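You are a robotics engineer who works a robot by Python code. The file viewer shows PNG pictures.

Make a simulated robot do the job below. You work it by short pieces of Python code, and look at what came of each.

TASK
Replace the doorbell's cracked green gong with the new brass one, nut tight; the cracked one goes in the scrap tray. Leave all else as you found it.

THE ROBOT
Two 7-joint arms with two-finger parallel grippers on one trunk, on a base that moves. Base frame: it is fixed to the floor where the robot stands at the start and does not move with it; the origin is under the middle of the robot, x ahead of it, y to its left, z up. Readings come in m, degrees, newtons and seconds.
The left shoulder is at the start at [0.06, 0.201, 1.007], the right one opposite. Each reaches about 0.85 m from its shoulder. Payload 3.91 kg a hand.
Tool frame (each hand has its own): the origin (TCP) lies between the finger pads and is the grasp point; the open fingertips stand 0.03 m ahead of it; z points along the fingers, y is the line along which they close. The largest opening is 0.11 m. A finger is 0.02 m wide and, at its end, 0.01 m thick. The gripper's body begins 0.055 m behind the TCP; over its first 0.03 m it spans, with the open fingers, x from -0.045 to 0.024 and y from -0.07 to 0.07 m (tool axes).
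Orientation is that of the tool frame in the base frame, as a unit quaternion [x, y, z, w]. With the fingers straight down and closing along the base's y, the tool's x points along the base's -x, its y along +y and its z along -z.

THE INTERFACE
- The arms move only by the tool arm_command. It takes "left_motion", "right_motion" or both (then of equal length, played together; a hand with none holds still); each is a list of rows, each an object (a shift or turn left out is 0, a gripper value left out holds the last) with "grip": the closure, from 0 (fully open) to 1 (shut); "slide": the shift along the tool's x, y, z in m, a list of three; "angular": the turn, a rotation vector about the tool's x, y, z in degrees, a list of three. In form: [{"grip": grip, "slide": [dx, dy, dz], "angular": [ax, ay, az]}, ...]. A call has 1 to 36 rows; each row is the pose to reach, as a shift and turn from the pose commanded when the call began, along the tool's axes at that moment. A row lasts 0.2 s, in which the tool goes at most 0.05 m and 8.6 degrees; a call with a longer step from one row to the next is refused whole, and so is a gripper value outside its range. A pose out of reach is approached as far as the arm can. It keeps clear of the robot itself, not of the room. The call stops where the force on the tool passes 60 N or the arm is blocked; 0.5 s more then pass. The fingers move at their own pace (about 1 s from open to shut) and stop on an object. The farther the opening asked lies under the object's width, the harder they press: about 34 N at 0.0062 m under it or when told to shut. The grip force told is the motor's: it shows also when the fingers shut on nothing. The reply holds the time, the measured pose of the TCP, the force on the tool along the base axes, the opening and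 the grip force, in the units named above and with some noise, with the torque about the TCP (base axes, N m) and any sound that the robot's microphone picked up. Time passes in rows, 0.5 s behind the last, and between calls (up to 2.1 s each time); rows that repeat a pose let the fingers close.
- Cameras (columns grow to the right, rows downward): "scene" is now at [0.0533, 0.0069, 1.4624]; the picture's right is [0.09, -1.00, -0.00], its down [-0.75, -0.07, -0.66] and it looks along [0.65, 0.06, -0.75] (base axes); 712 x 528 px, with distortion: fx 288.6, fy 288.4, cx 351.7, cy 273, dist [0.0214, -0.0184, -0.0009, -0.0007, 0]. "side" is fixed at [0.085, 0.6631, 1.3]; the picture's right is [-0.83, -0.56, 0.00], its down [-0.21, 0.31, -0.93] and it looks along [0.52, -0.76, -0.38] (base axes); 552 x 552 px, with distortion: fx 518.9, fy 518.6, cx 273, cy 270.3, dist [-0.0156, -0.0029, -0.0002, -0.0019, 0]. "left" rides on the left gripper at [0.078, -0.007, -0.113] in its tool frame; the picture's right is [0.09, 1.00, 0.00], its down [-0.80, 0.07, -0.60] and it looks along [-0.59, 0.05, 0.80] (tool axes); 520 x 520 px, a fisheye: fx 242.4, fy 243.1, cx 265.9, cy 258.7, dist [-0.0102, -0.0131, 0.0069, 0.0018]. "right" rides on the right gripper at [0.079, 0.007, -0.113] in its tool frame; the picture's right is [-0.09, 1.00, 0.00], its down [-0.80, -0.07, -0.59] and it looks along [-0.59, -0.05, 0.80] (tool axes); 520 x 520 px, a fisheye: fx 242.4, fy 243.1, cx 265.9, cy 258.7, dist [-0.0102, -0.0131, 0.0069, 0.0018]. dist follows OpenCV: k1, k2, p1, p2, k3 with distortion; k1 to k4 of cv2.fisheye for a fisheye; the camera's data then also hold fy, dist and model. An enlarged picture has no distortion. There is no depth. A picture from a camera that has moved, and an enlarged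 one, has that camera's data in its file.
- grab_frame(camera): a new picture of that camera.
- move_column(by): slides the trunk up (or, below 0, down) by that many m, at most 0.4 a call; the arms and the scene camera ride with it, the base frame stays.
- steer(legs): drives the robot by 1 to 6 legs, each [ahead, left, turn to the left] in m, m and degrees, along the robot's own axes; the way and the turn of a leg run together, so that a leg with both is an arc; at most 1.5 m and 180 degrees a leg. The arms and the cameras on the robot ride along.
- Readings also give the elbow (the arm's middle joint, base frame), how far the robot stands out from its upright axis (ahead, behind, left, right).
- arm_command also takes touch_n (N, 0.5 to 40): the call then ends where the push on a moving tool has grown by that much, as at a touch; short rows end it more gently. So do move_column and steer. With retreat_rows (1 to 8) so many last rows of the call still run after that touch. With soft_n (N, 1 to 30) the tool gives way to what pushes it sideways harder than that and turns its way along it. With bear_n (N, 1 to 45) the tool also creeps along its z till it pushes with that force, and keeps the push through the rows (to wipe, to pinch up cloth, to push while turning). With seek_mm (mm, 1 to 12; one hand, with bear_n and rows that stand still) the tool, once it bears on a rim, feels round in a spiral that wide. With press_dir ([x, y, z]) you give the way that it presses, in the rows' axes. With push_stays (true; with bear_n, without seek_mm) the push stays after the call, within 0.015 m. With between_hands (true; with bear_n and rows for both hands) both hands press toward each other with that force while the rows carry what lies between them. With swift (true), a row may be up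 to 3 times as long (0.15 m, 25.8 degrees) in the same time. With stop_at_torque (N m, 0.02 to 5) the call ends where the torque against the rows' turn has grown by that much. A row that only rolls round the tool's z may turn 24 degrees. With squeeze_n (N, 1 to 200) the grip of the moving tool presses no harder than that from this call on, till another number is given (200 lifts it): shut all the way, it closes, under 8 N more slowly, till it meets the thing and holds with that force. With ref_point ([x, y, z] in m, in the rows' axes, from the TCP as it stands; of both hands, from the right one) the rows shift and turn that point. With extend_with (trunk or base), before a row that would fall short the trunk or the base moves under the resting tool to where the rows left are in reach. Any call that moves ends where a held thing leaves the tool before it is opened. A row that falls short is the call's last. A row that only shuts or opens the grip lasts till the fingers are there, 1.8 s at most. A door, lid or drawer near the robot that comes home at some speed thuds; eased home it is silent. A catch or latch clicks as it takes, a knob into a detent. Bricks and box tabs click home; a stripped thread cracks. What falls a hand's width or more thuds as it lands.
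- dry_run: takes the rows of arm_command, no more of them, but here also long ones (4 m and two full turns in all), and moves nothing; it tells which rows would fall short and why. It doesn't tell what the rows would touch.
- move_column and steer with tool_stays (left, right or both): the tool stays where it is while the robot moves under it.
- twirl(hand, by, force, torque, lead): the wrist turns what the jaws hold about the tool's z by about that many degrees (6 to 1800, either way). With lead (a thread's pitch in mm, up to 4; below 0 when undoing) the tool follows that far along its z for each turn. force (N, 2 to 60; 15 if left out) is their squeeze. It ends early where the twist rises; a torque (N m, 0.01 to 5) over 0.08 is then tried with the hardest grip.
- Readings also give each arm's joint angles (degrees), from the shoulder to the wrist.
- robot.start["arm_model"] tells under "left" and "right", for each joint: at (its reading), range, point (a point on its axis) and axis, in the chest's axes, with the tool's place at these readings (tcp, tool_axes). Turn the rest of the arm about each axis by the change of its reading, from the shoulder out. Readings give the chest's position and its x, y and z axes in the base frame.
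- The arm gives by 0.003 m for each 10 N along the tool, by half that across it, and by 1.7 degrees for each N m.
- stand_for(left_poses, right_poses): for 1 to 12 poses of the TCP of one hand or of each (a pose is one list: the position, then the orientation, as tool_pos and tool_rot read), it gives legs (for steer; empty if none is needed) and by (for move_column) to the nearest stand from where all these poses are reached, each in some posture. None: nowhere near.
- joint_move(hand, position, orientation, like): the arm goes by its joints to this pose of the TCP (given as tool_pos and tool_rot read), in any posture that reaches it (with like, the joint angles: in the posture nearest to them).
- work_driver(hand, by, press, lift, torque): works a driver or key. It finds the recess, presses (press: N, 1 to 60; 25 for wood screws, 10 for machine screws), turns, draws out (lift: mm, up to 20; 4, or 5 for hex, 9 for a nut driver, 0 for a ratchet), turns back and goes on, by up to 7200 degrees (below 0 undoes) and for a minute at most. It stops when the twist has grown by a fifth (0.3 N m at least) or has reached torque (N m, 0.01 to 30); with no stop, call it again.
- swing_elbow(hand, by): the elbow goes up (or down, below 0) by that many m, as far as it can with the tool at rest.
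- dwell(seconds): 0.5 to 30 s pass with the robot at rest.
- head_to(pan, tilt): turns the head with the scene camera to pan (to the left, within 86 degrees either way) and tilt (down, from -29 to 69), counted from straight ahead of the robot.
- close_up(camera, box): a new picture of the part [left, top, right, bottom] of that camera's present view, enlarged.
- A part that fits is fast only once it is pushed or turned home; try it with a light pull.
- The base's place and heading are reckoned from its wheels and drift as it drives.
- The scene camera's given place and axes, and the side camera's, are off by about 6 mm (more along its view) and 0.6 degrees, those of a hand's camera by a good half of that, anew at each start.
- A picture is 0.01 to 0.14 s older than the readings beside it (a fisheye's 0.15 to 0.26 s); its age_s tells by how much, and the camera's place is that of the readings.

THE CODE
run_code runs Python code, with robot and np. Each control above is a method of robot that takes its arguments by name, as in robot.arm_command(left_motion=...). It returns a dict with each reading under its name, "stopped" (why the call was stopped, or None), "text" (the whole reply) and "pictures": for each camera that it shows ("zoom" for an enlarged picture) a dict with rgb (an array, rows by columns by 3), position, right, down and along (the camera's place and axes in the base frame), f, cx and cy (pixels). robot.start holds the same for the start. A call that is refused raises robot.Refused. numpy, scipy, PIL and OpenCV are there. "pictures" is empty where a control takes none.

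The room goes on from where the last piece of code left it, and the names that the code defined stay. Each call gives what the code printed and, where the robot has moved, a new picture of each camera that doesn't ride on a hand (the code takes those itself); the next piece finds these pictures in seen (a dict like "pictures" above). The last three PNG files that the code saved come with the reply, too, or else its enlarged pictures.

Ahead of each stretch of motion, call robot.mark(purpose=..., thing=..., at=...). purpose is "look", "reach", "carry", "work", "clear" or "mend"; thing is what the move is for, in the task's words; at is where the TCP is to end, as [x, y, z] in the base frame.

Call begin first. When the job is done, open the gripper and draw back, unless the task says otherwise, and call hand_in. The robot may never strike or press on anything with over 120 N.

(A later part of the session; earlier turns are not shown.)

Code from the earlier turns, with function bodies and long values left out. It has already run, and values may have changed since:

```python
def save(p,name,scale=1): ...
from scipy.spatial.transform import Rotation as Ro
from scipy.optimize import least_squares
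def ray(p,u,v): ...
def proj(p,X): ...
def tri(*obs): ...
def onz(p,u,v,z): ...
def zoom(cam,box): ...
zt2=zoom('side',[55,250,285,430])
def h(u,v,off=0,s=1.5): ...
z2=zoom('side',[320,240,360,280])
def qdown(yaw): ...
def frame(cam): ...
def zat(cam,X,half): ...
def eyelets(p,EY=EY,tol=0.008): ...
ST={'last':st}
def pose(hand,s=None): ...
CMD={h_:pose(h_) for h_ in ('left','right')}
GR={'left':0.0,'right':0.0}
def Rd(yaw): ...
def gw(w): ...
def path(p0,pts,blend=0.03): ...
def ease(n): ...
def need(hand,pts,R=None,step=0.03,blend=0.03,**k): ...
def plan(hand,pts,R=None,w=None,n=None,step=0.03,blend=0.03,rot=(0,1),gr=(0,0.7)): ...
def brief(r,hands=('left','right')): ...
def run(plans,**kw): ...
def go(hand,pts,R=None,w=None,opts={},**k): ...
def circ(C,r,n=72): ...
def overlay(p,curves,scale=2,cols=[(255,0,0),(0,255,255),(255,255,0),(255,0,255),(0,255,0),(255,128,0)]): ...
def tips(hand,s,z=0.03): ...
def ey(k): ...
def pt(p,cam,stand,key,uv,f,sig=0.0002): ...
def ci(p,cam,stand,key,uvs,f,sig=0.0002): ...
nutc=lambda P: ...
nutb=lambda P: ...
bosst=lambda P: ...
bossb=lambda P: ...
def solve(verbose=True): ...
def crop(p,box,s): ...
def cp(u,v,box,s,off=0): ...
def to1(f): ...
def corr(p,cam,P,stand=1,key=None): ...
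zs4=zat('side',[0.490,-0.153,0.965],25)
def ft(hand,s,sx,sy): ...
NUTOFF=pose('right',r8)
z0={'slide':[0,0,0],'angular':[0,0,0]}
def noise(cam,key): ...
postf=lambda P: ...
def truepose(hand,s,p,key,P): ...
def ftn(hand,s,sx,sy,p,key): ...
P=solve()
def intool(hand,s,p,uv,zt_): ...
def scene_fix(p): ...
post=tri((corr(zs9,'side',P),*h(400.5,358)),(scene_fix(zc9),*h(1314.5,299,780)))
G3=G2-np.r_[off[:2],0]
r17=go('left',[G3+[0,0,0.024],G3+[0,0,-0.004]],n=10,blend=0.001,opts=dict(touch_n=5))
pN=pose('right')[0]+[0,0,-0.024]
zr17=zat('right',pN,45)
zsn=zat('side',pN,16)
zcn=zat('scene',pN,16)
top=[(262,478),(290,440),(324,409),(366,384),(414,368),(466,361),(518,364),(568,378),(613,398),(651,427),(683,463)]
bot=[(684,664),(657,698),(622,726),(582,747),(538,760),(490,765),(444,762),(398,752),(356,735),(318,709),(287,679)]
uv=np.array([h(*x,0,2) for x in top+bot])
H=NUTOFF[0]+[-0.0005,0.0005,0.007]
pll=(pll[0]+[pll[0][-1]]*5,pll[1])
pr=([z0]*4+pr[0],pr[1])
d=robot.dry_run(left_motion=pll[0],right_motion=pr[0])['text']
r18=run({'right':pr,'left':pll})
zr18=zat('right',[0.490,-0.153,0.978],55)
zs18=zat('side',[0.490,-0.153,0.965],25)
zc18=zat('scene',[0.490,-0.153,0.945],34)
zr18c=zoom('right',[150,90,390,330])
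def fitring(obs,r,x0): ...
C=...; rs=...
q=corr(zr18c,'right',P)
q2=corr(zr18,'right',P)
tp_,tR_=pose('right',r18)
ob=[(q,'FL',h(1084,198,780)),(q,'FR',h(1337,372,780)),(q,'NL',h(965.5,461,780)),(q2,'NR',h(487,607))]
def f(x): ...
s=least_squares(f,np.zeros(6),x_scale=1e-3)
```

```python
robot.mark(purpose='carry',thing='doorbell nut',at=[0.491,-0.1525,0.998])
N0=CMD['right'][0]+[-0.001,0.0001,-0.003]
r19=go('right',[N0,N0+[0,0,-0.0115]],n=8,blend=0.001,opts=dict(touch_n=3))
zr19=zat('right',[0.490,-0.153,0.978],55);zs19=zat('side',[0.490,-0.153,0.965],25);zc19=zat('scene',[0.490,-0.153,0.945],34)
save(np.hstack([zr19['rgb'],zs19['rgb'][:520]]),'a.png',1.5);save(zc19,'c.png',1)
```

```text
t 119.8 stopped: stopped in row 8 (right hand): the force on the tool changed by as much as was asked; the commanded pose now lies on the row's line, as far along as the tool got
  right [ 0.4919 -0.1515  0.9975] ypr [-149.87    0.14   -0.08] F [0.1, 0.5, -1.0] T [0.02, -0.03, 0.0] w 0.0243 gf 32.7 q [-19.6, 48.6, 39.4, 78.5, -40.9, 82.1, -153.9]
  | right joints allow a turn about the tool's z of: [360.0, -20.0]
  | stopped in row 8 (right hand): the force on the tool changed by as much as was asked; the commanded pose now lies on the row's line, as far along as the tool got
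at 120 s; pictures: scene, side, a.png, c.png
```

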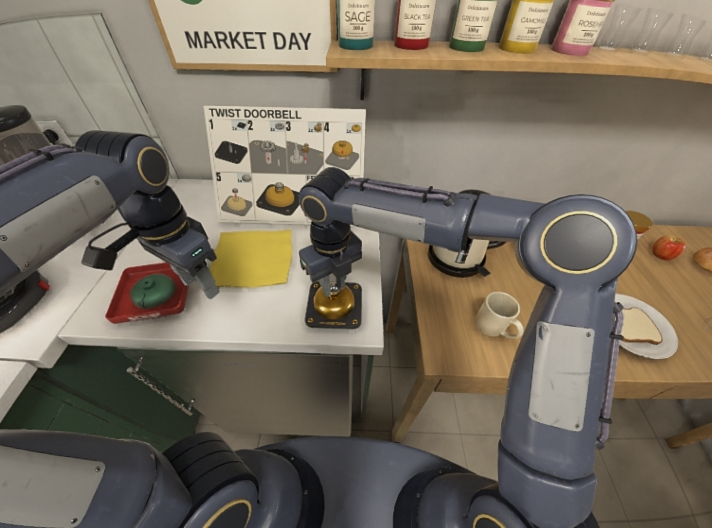

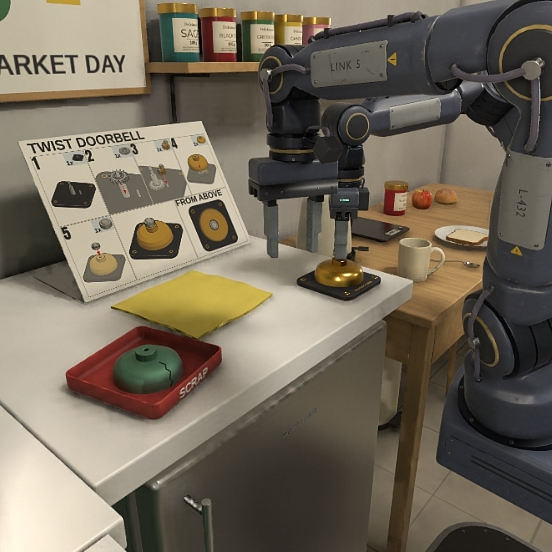

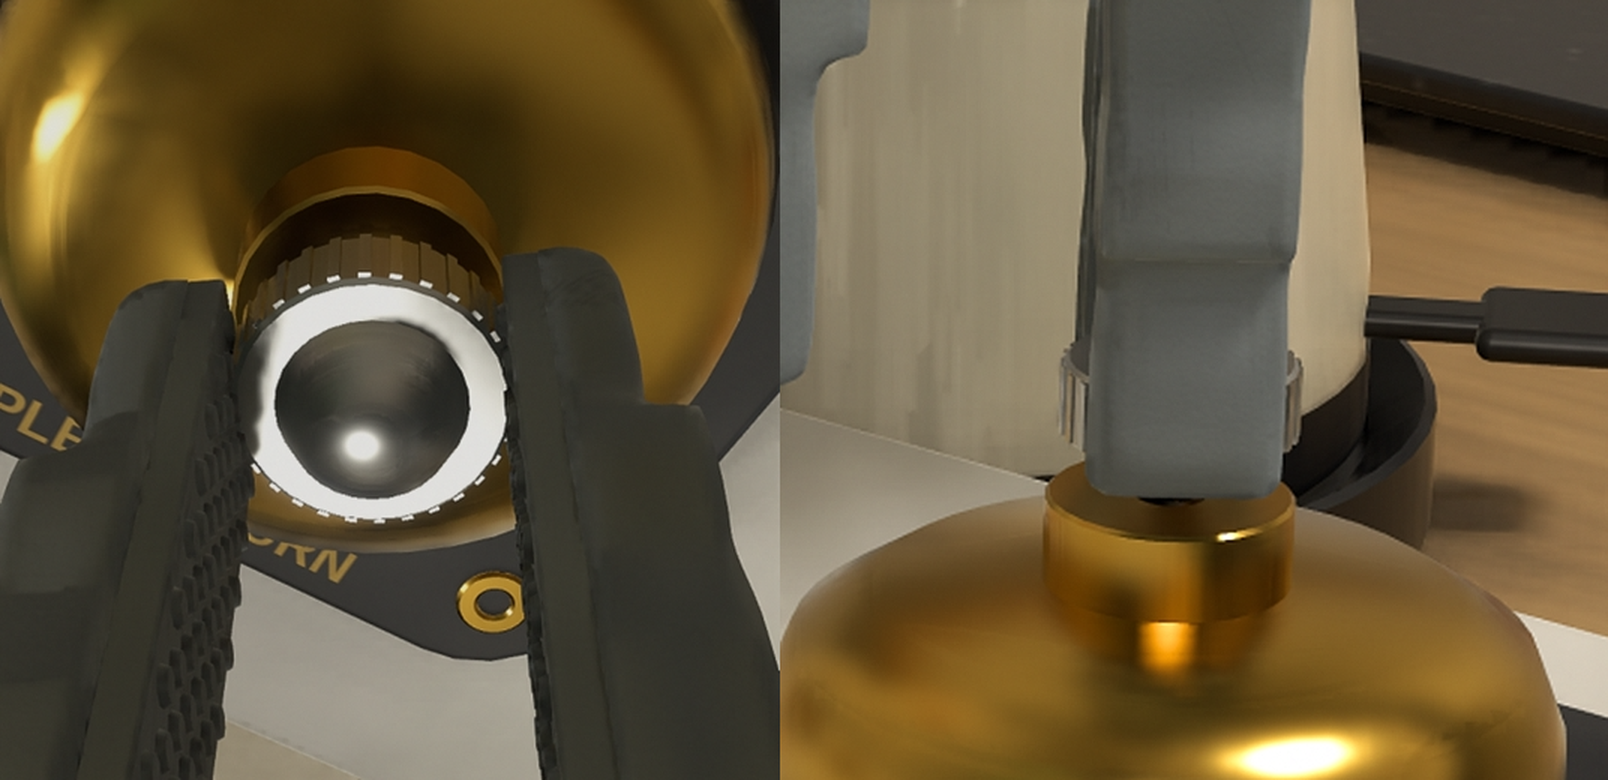

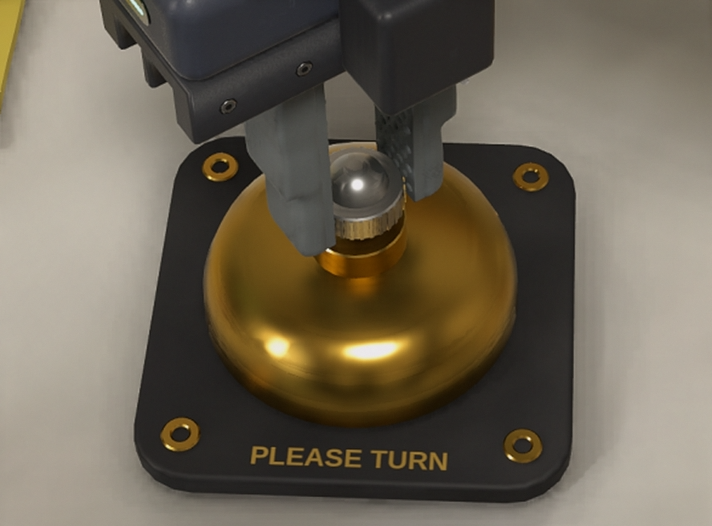

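```python
robot.mark(purpose='work',thing='doorbell nut',at=[0.491,-0.1525,0.993])
angs=np.cumsum([8,16]+[22]*12+[14,6])
rows=[{'slide':[0,0,float(a/360*0.001)],'angular':[0,0,float(a)]} for a in angs]
d=robot.dry_run(right_motion=rows)['text'];print(d,angs[-1]);assert 'every row is in reach' in d
r20=run({'right':(rows,None)},bear_n=3,stop_at_torque=0.15)
zr20=zat('right',[0.490,-0.153,0.978],55);zs20=zat('side',[0.490,-0.153,0.965],25);zc20=zat('scene',[0.490,-0.153,0.945],34)
save(np.hstack([zr20['rgb'],zs20['rgb'][:520]]),'a.png',1.5);save(zc20,'c.png',1)
```

```text
every row is in reach 308
t 123.7 stopped: None
  right [ 0.4912 -0.1521  0.9981] ypr [-98.35   0.24  -0.1 ] F [0.1, 2.9, 2.1] T [-0.03, 0.02, 0.02] w 0.0243 gf 32.5 q [-59.7, 45.6, -28.5, 78.8, 4.4, 71.5, 123.4]
  | right joints allow a turn about the tool's z of: [80.0, -330.0]
at 124 s; pictures: scene, side, a.png, c.png
```

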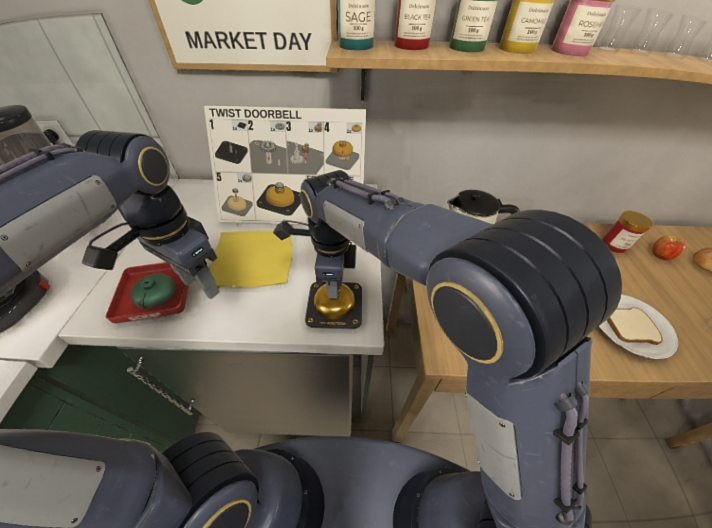

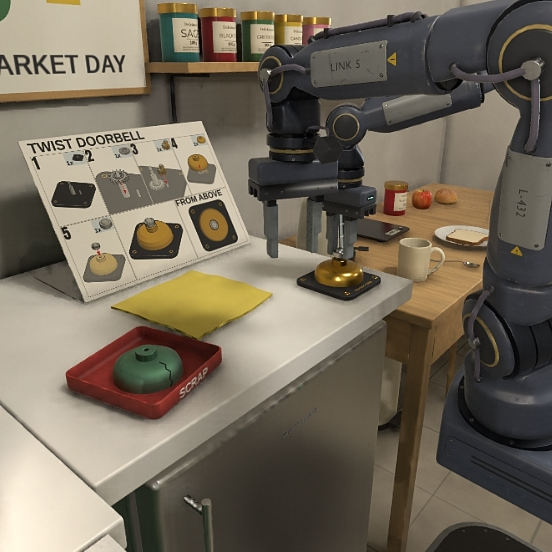

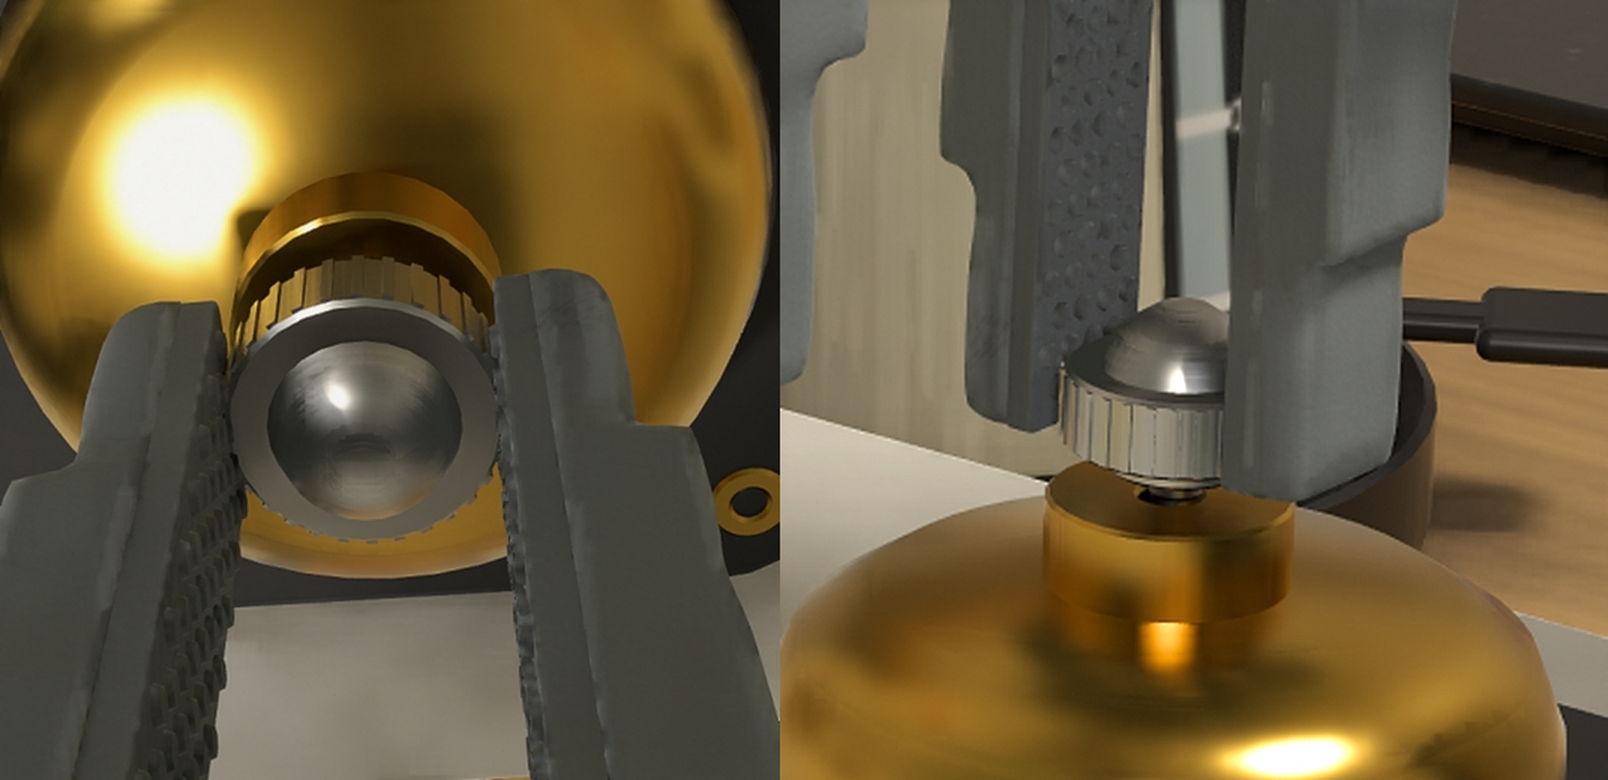

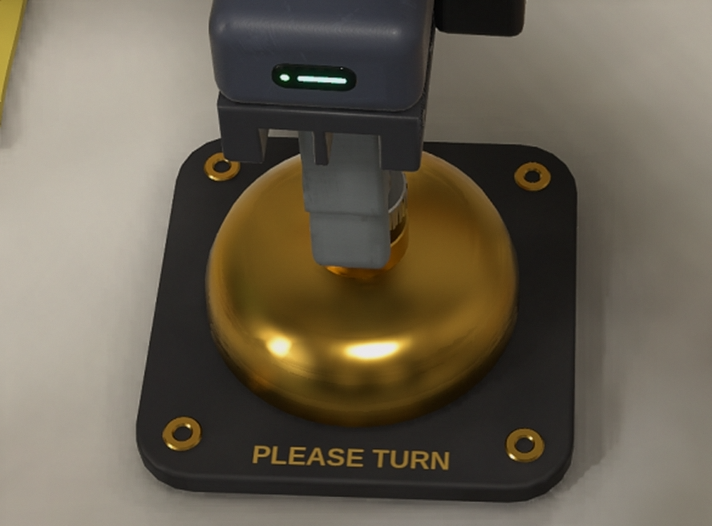

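```python
robot.mark(purpose='work',thing='doorbell nut',at=[0.491,-0.1525,0.993])
r21=robot.twirl(hand='right',by=1400,lead=1.0,force=15);ST['last']=r21;CMD['right']=pose('right');brief(r21,['right'])
zr21=zat('right',[0.490,-0.153,0.975],55);zs21=zat('side',[0.490,-0.153,0.965],25);zc21=zat('scene',[0.490,-0.153,0.945],34)
save(np.hstack([zs4['rgb'],zs21['rgb']]),'a.png',1.5);save(np.hstack([zr21['rgb'],zc21['rgb'][:520]]),'c.png',1.3)
print(eyelets(zc21))
```

```text
t 189.0 stopped: it turns too hard, or the strokes slip, at about 0.36 N m
  right [ 0.4914 -0.1529  0.9943] ypr [52.98  0.05  0.15] F [0.6, -0.1, 1.2] T [-0.02, 0.02, -0.01] w 0.0385 gf 0.0 q [-39.5, 42.8, 4.8, 78.8, -18.4, 73.5, -11.7]
  | fingers rolled: 1168.0
  | strokes: 11
  | stopped: it turns too hard, or the strokes slip, at about 0.36 N m
{'NR': (array([522.4, 445.4]), 0.0056), 'NL': (array([180.4, 433.7]), 0.0058), 'FL': (array([220. , 166.6]), 0.0057), 'FR': (array([530.7, 176.5]), 0.0056)}
at 189 s; pictures: scene, side, a.png, c.png
```

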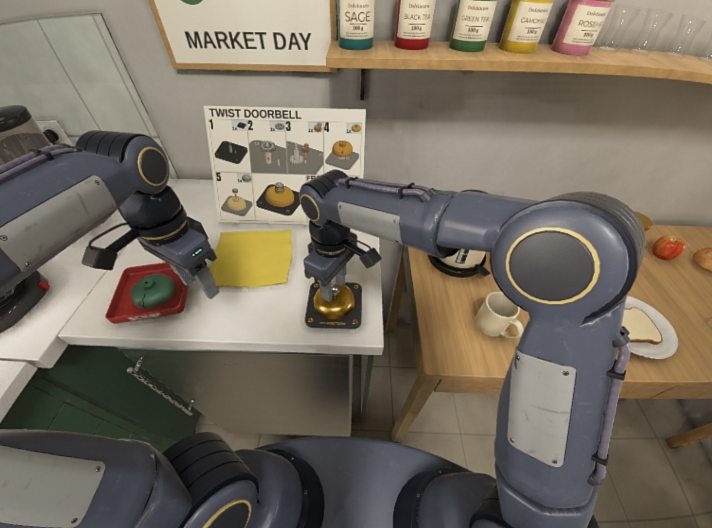

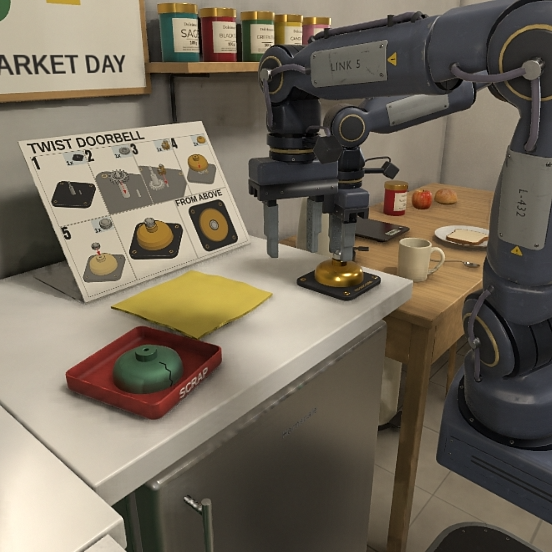

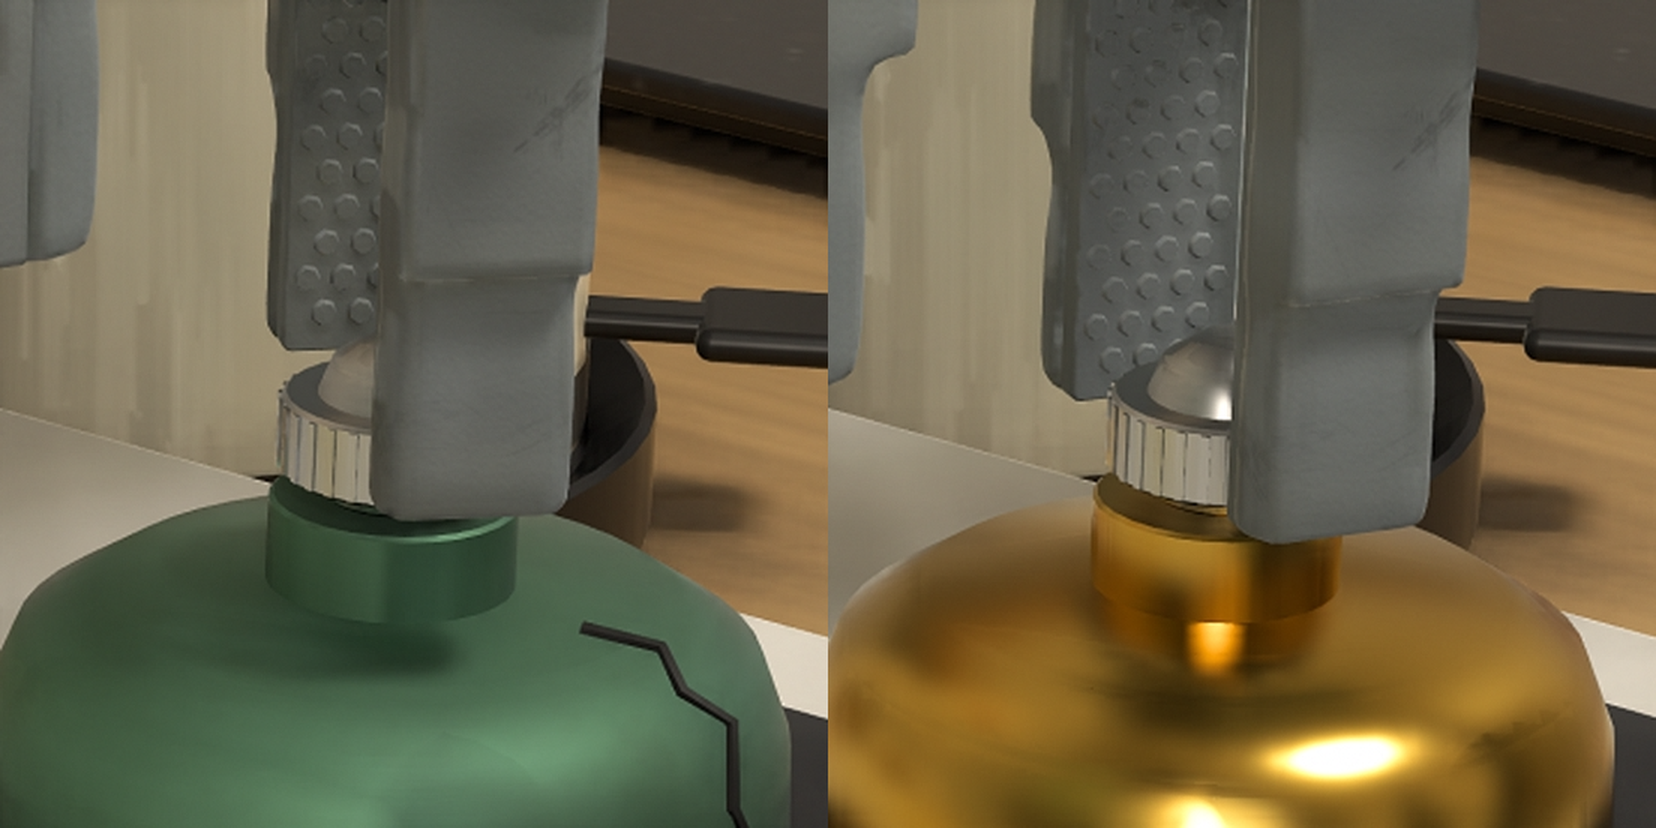

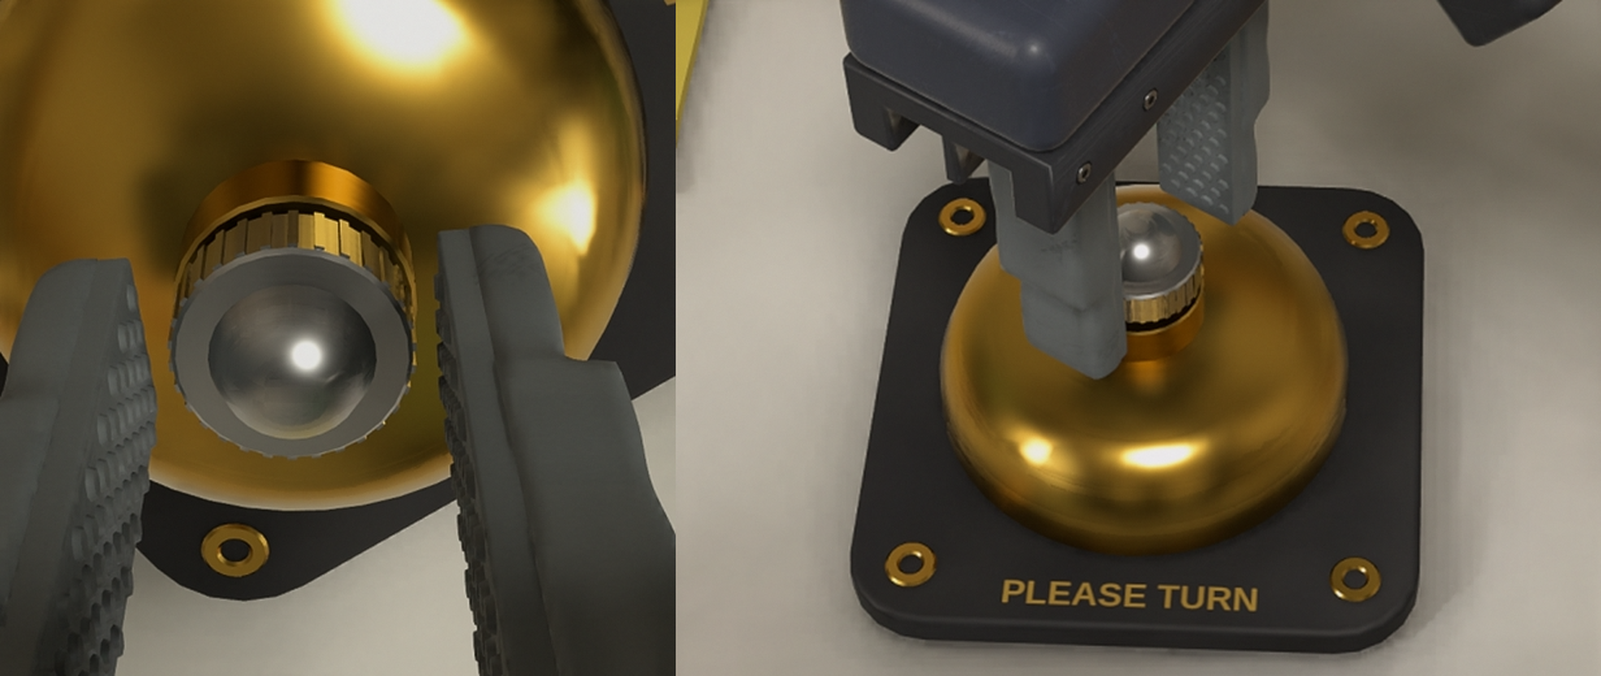

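```python
p0=CMD['right'][0];GR['right']=gw(0.0385)
robot.mark(purpose='clear',thing='doorbell nut',at=[0.41,-0.32,1.10])
pl=plan('right',[p0+[0,0,0.07],[0.41,-0.32,1.10]],w=0.08,blend=0.035,gr=(0.1,0.9))
d=robot.dry_run(right_motion=pl[0])['text'];print(d);assert 'every row is in reach' in d
r22=run({'right':pl})
zs22=zat('side',[0.490,-0.153,0.95],45);zc22=zat('scene',[0.490,-0.153,0.935],36);zt22=zoom('side',[55,250,285,430])
save(np.hstack([zs22['rgb'][:520],zc22['rgb'][:520]]),'a.png',1.3);save(np.hstack([zt2['rgb'],zt22['rgb']]),'b.png',1.2)
save(np.hstack([z2['rgb'],zoom('side',[320,240,360,280])['rgb']]),'c.png',1.3)
```

```text
every row is in reach
t 192.4 stopped: None
  right [ 0.4065 -0.3219  1.1007] ypr [52.72 -0.41  0.05] F [0.4, -0.2, -0.6] T [-0.01, -0.03, -0.02] w 0.0798 gf 0.1 q [-30.2, 11.9, 3.3, 94.2, -17.1, 85.3, -26.0]
  | right joints allow a turn about the tool's z of: [200.0, -150.0]
at 192 s; pictures: scene, side, a.png, b.png, c.png
```

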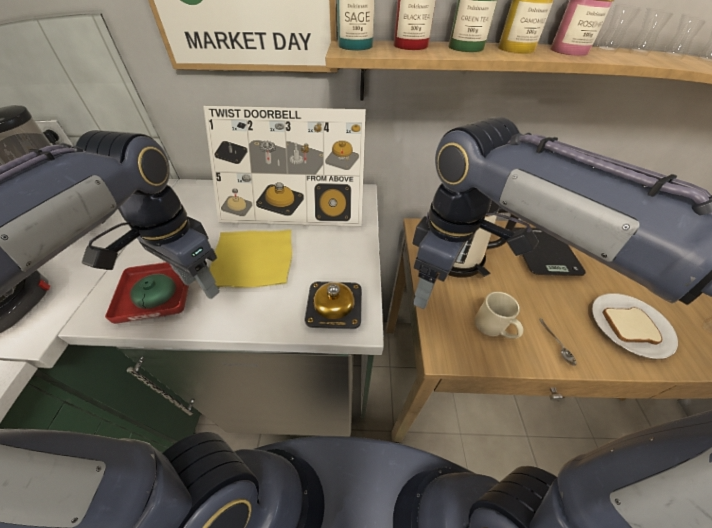

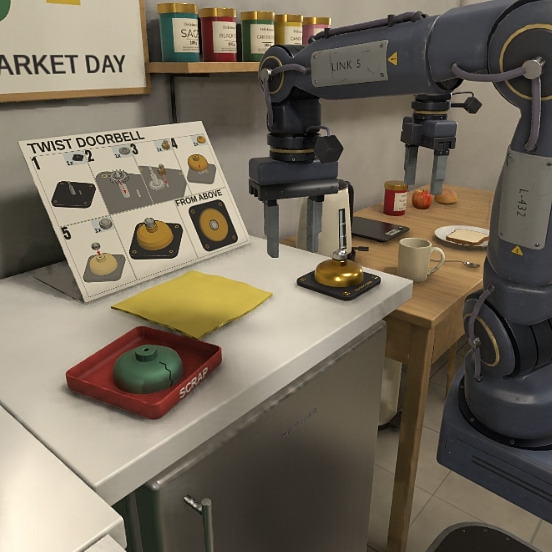

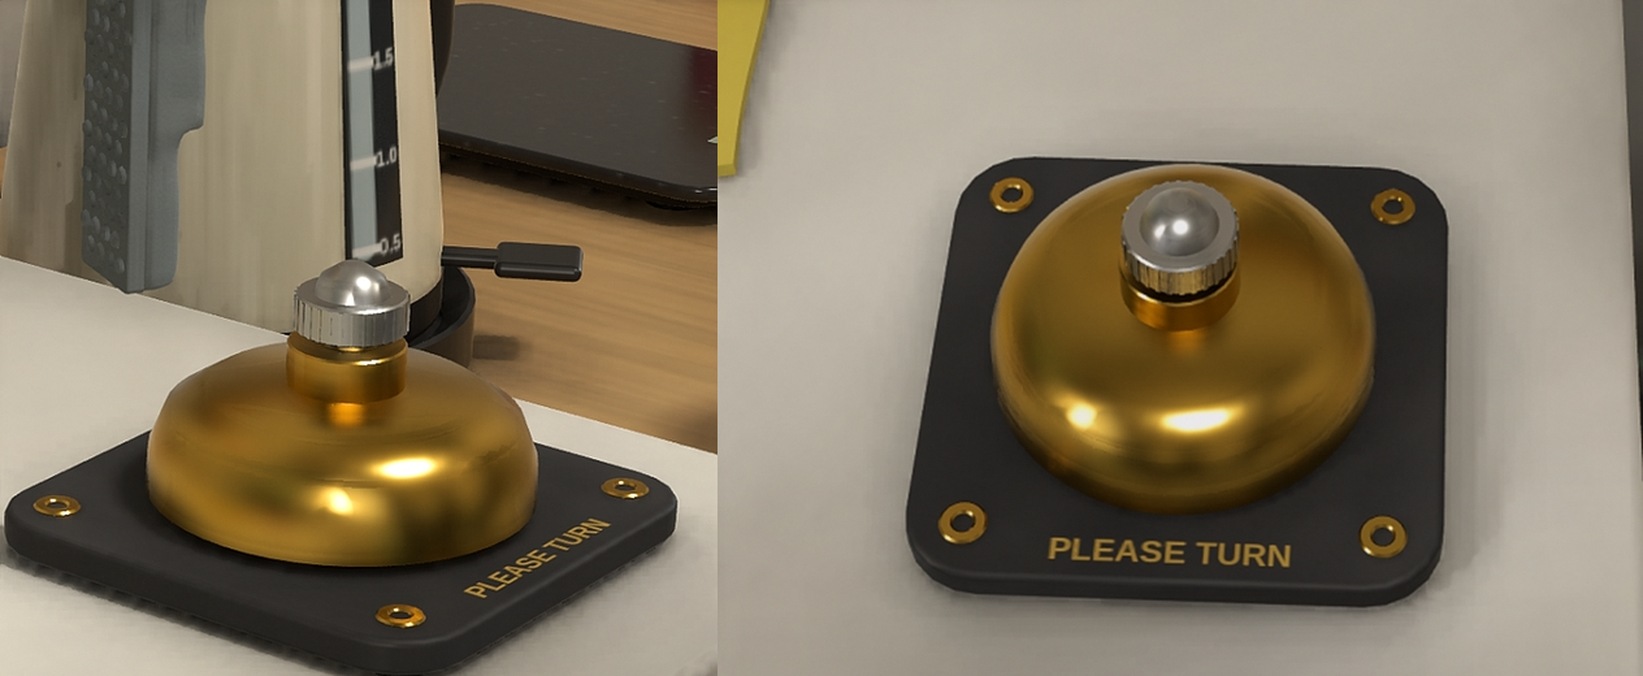

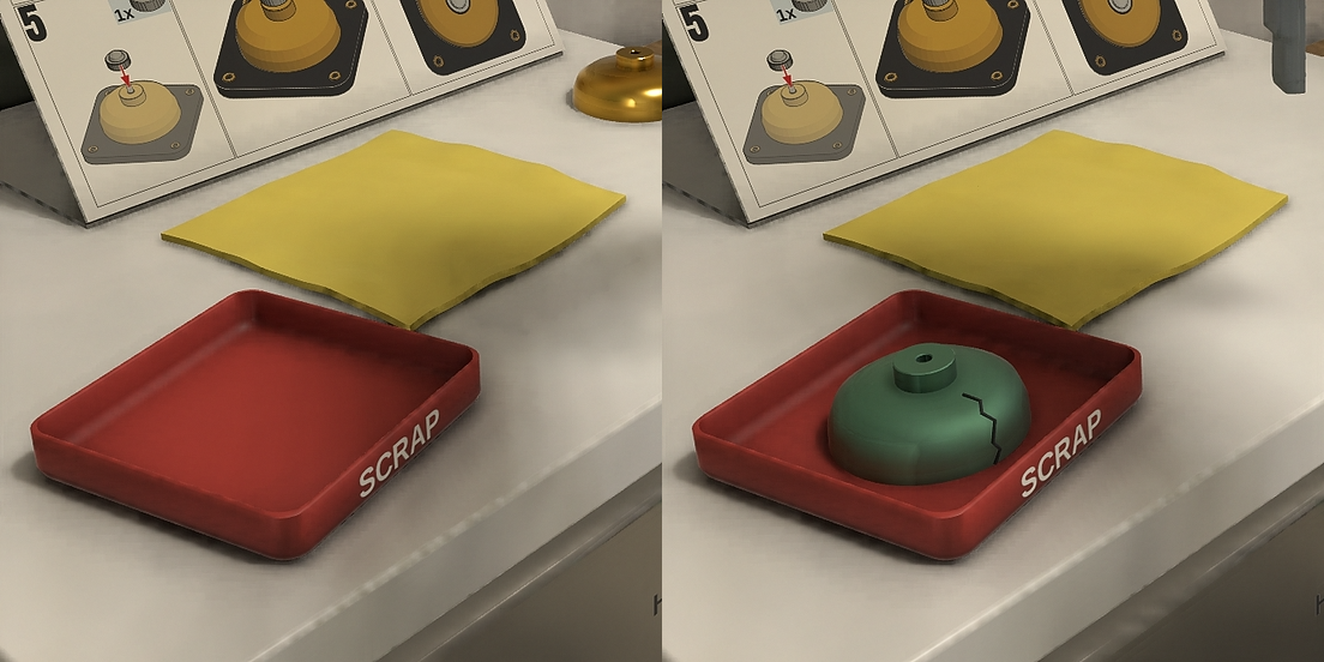

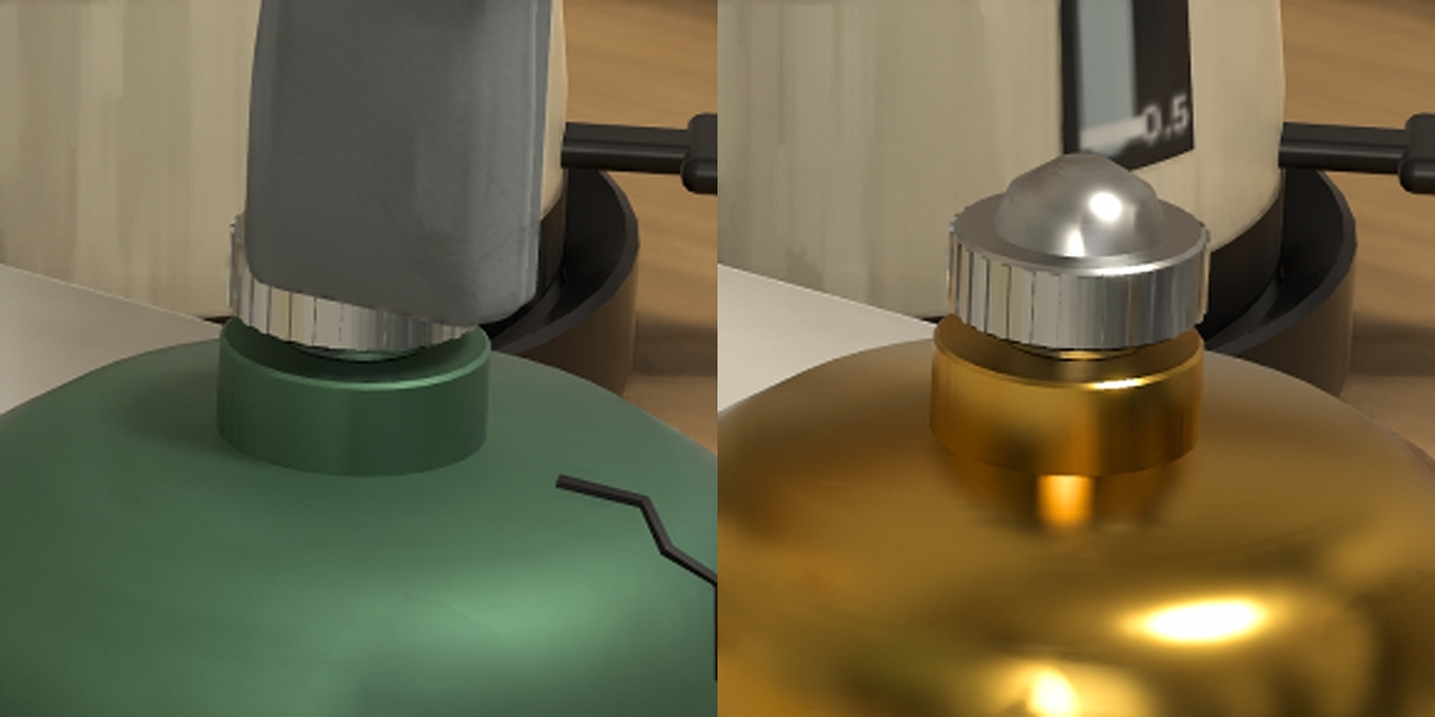

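Request:
hand_in()

```text
Handed in.
```

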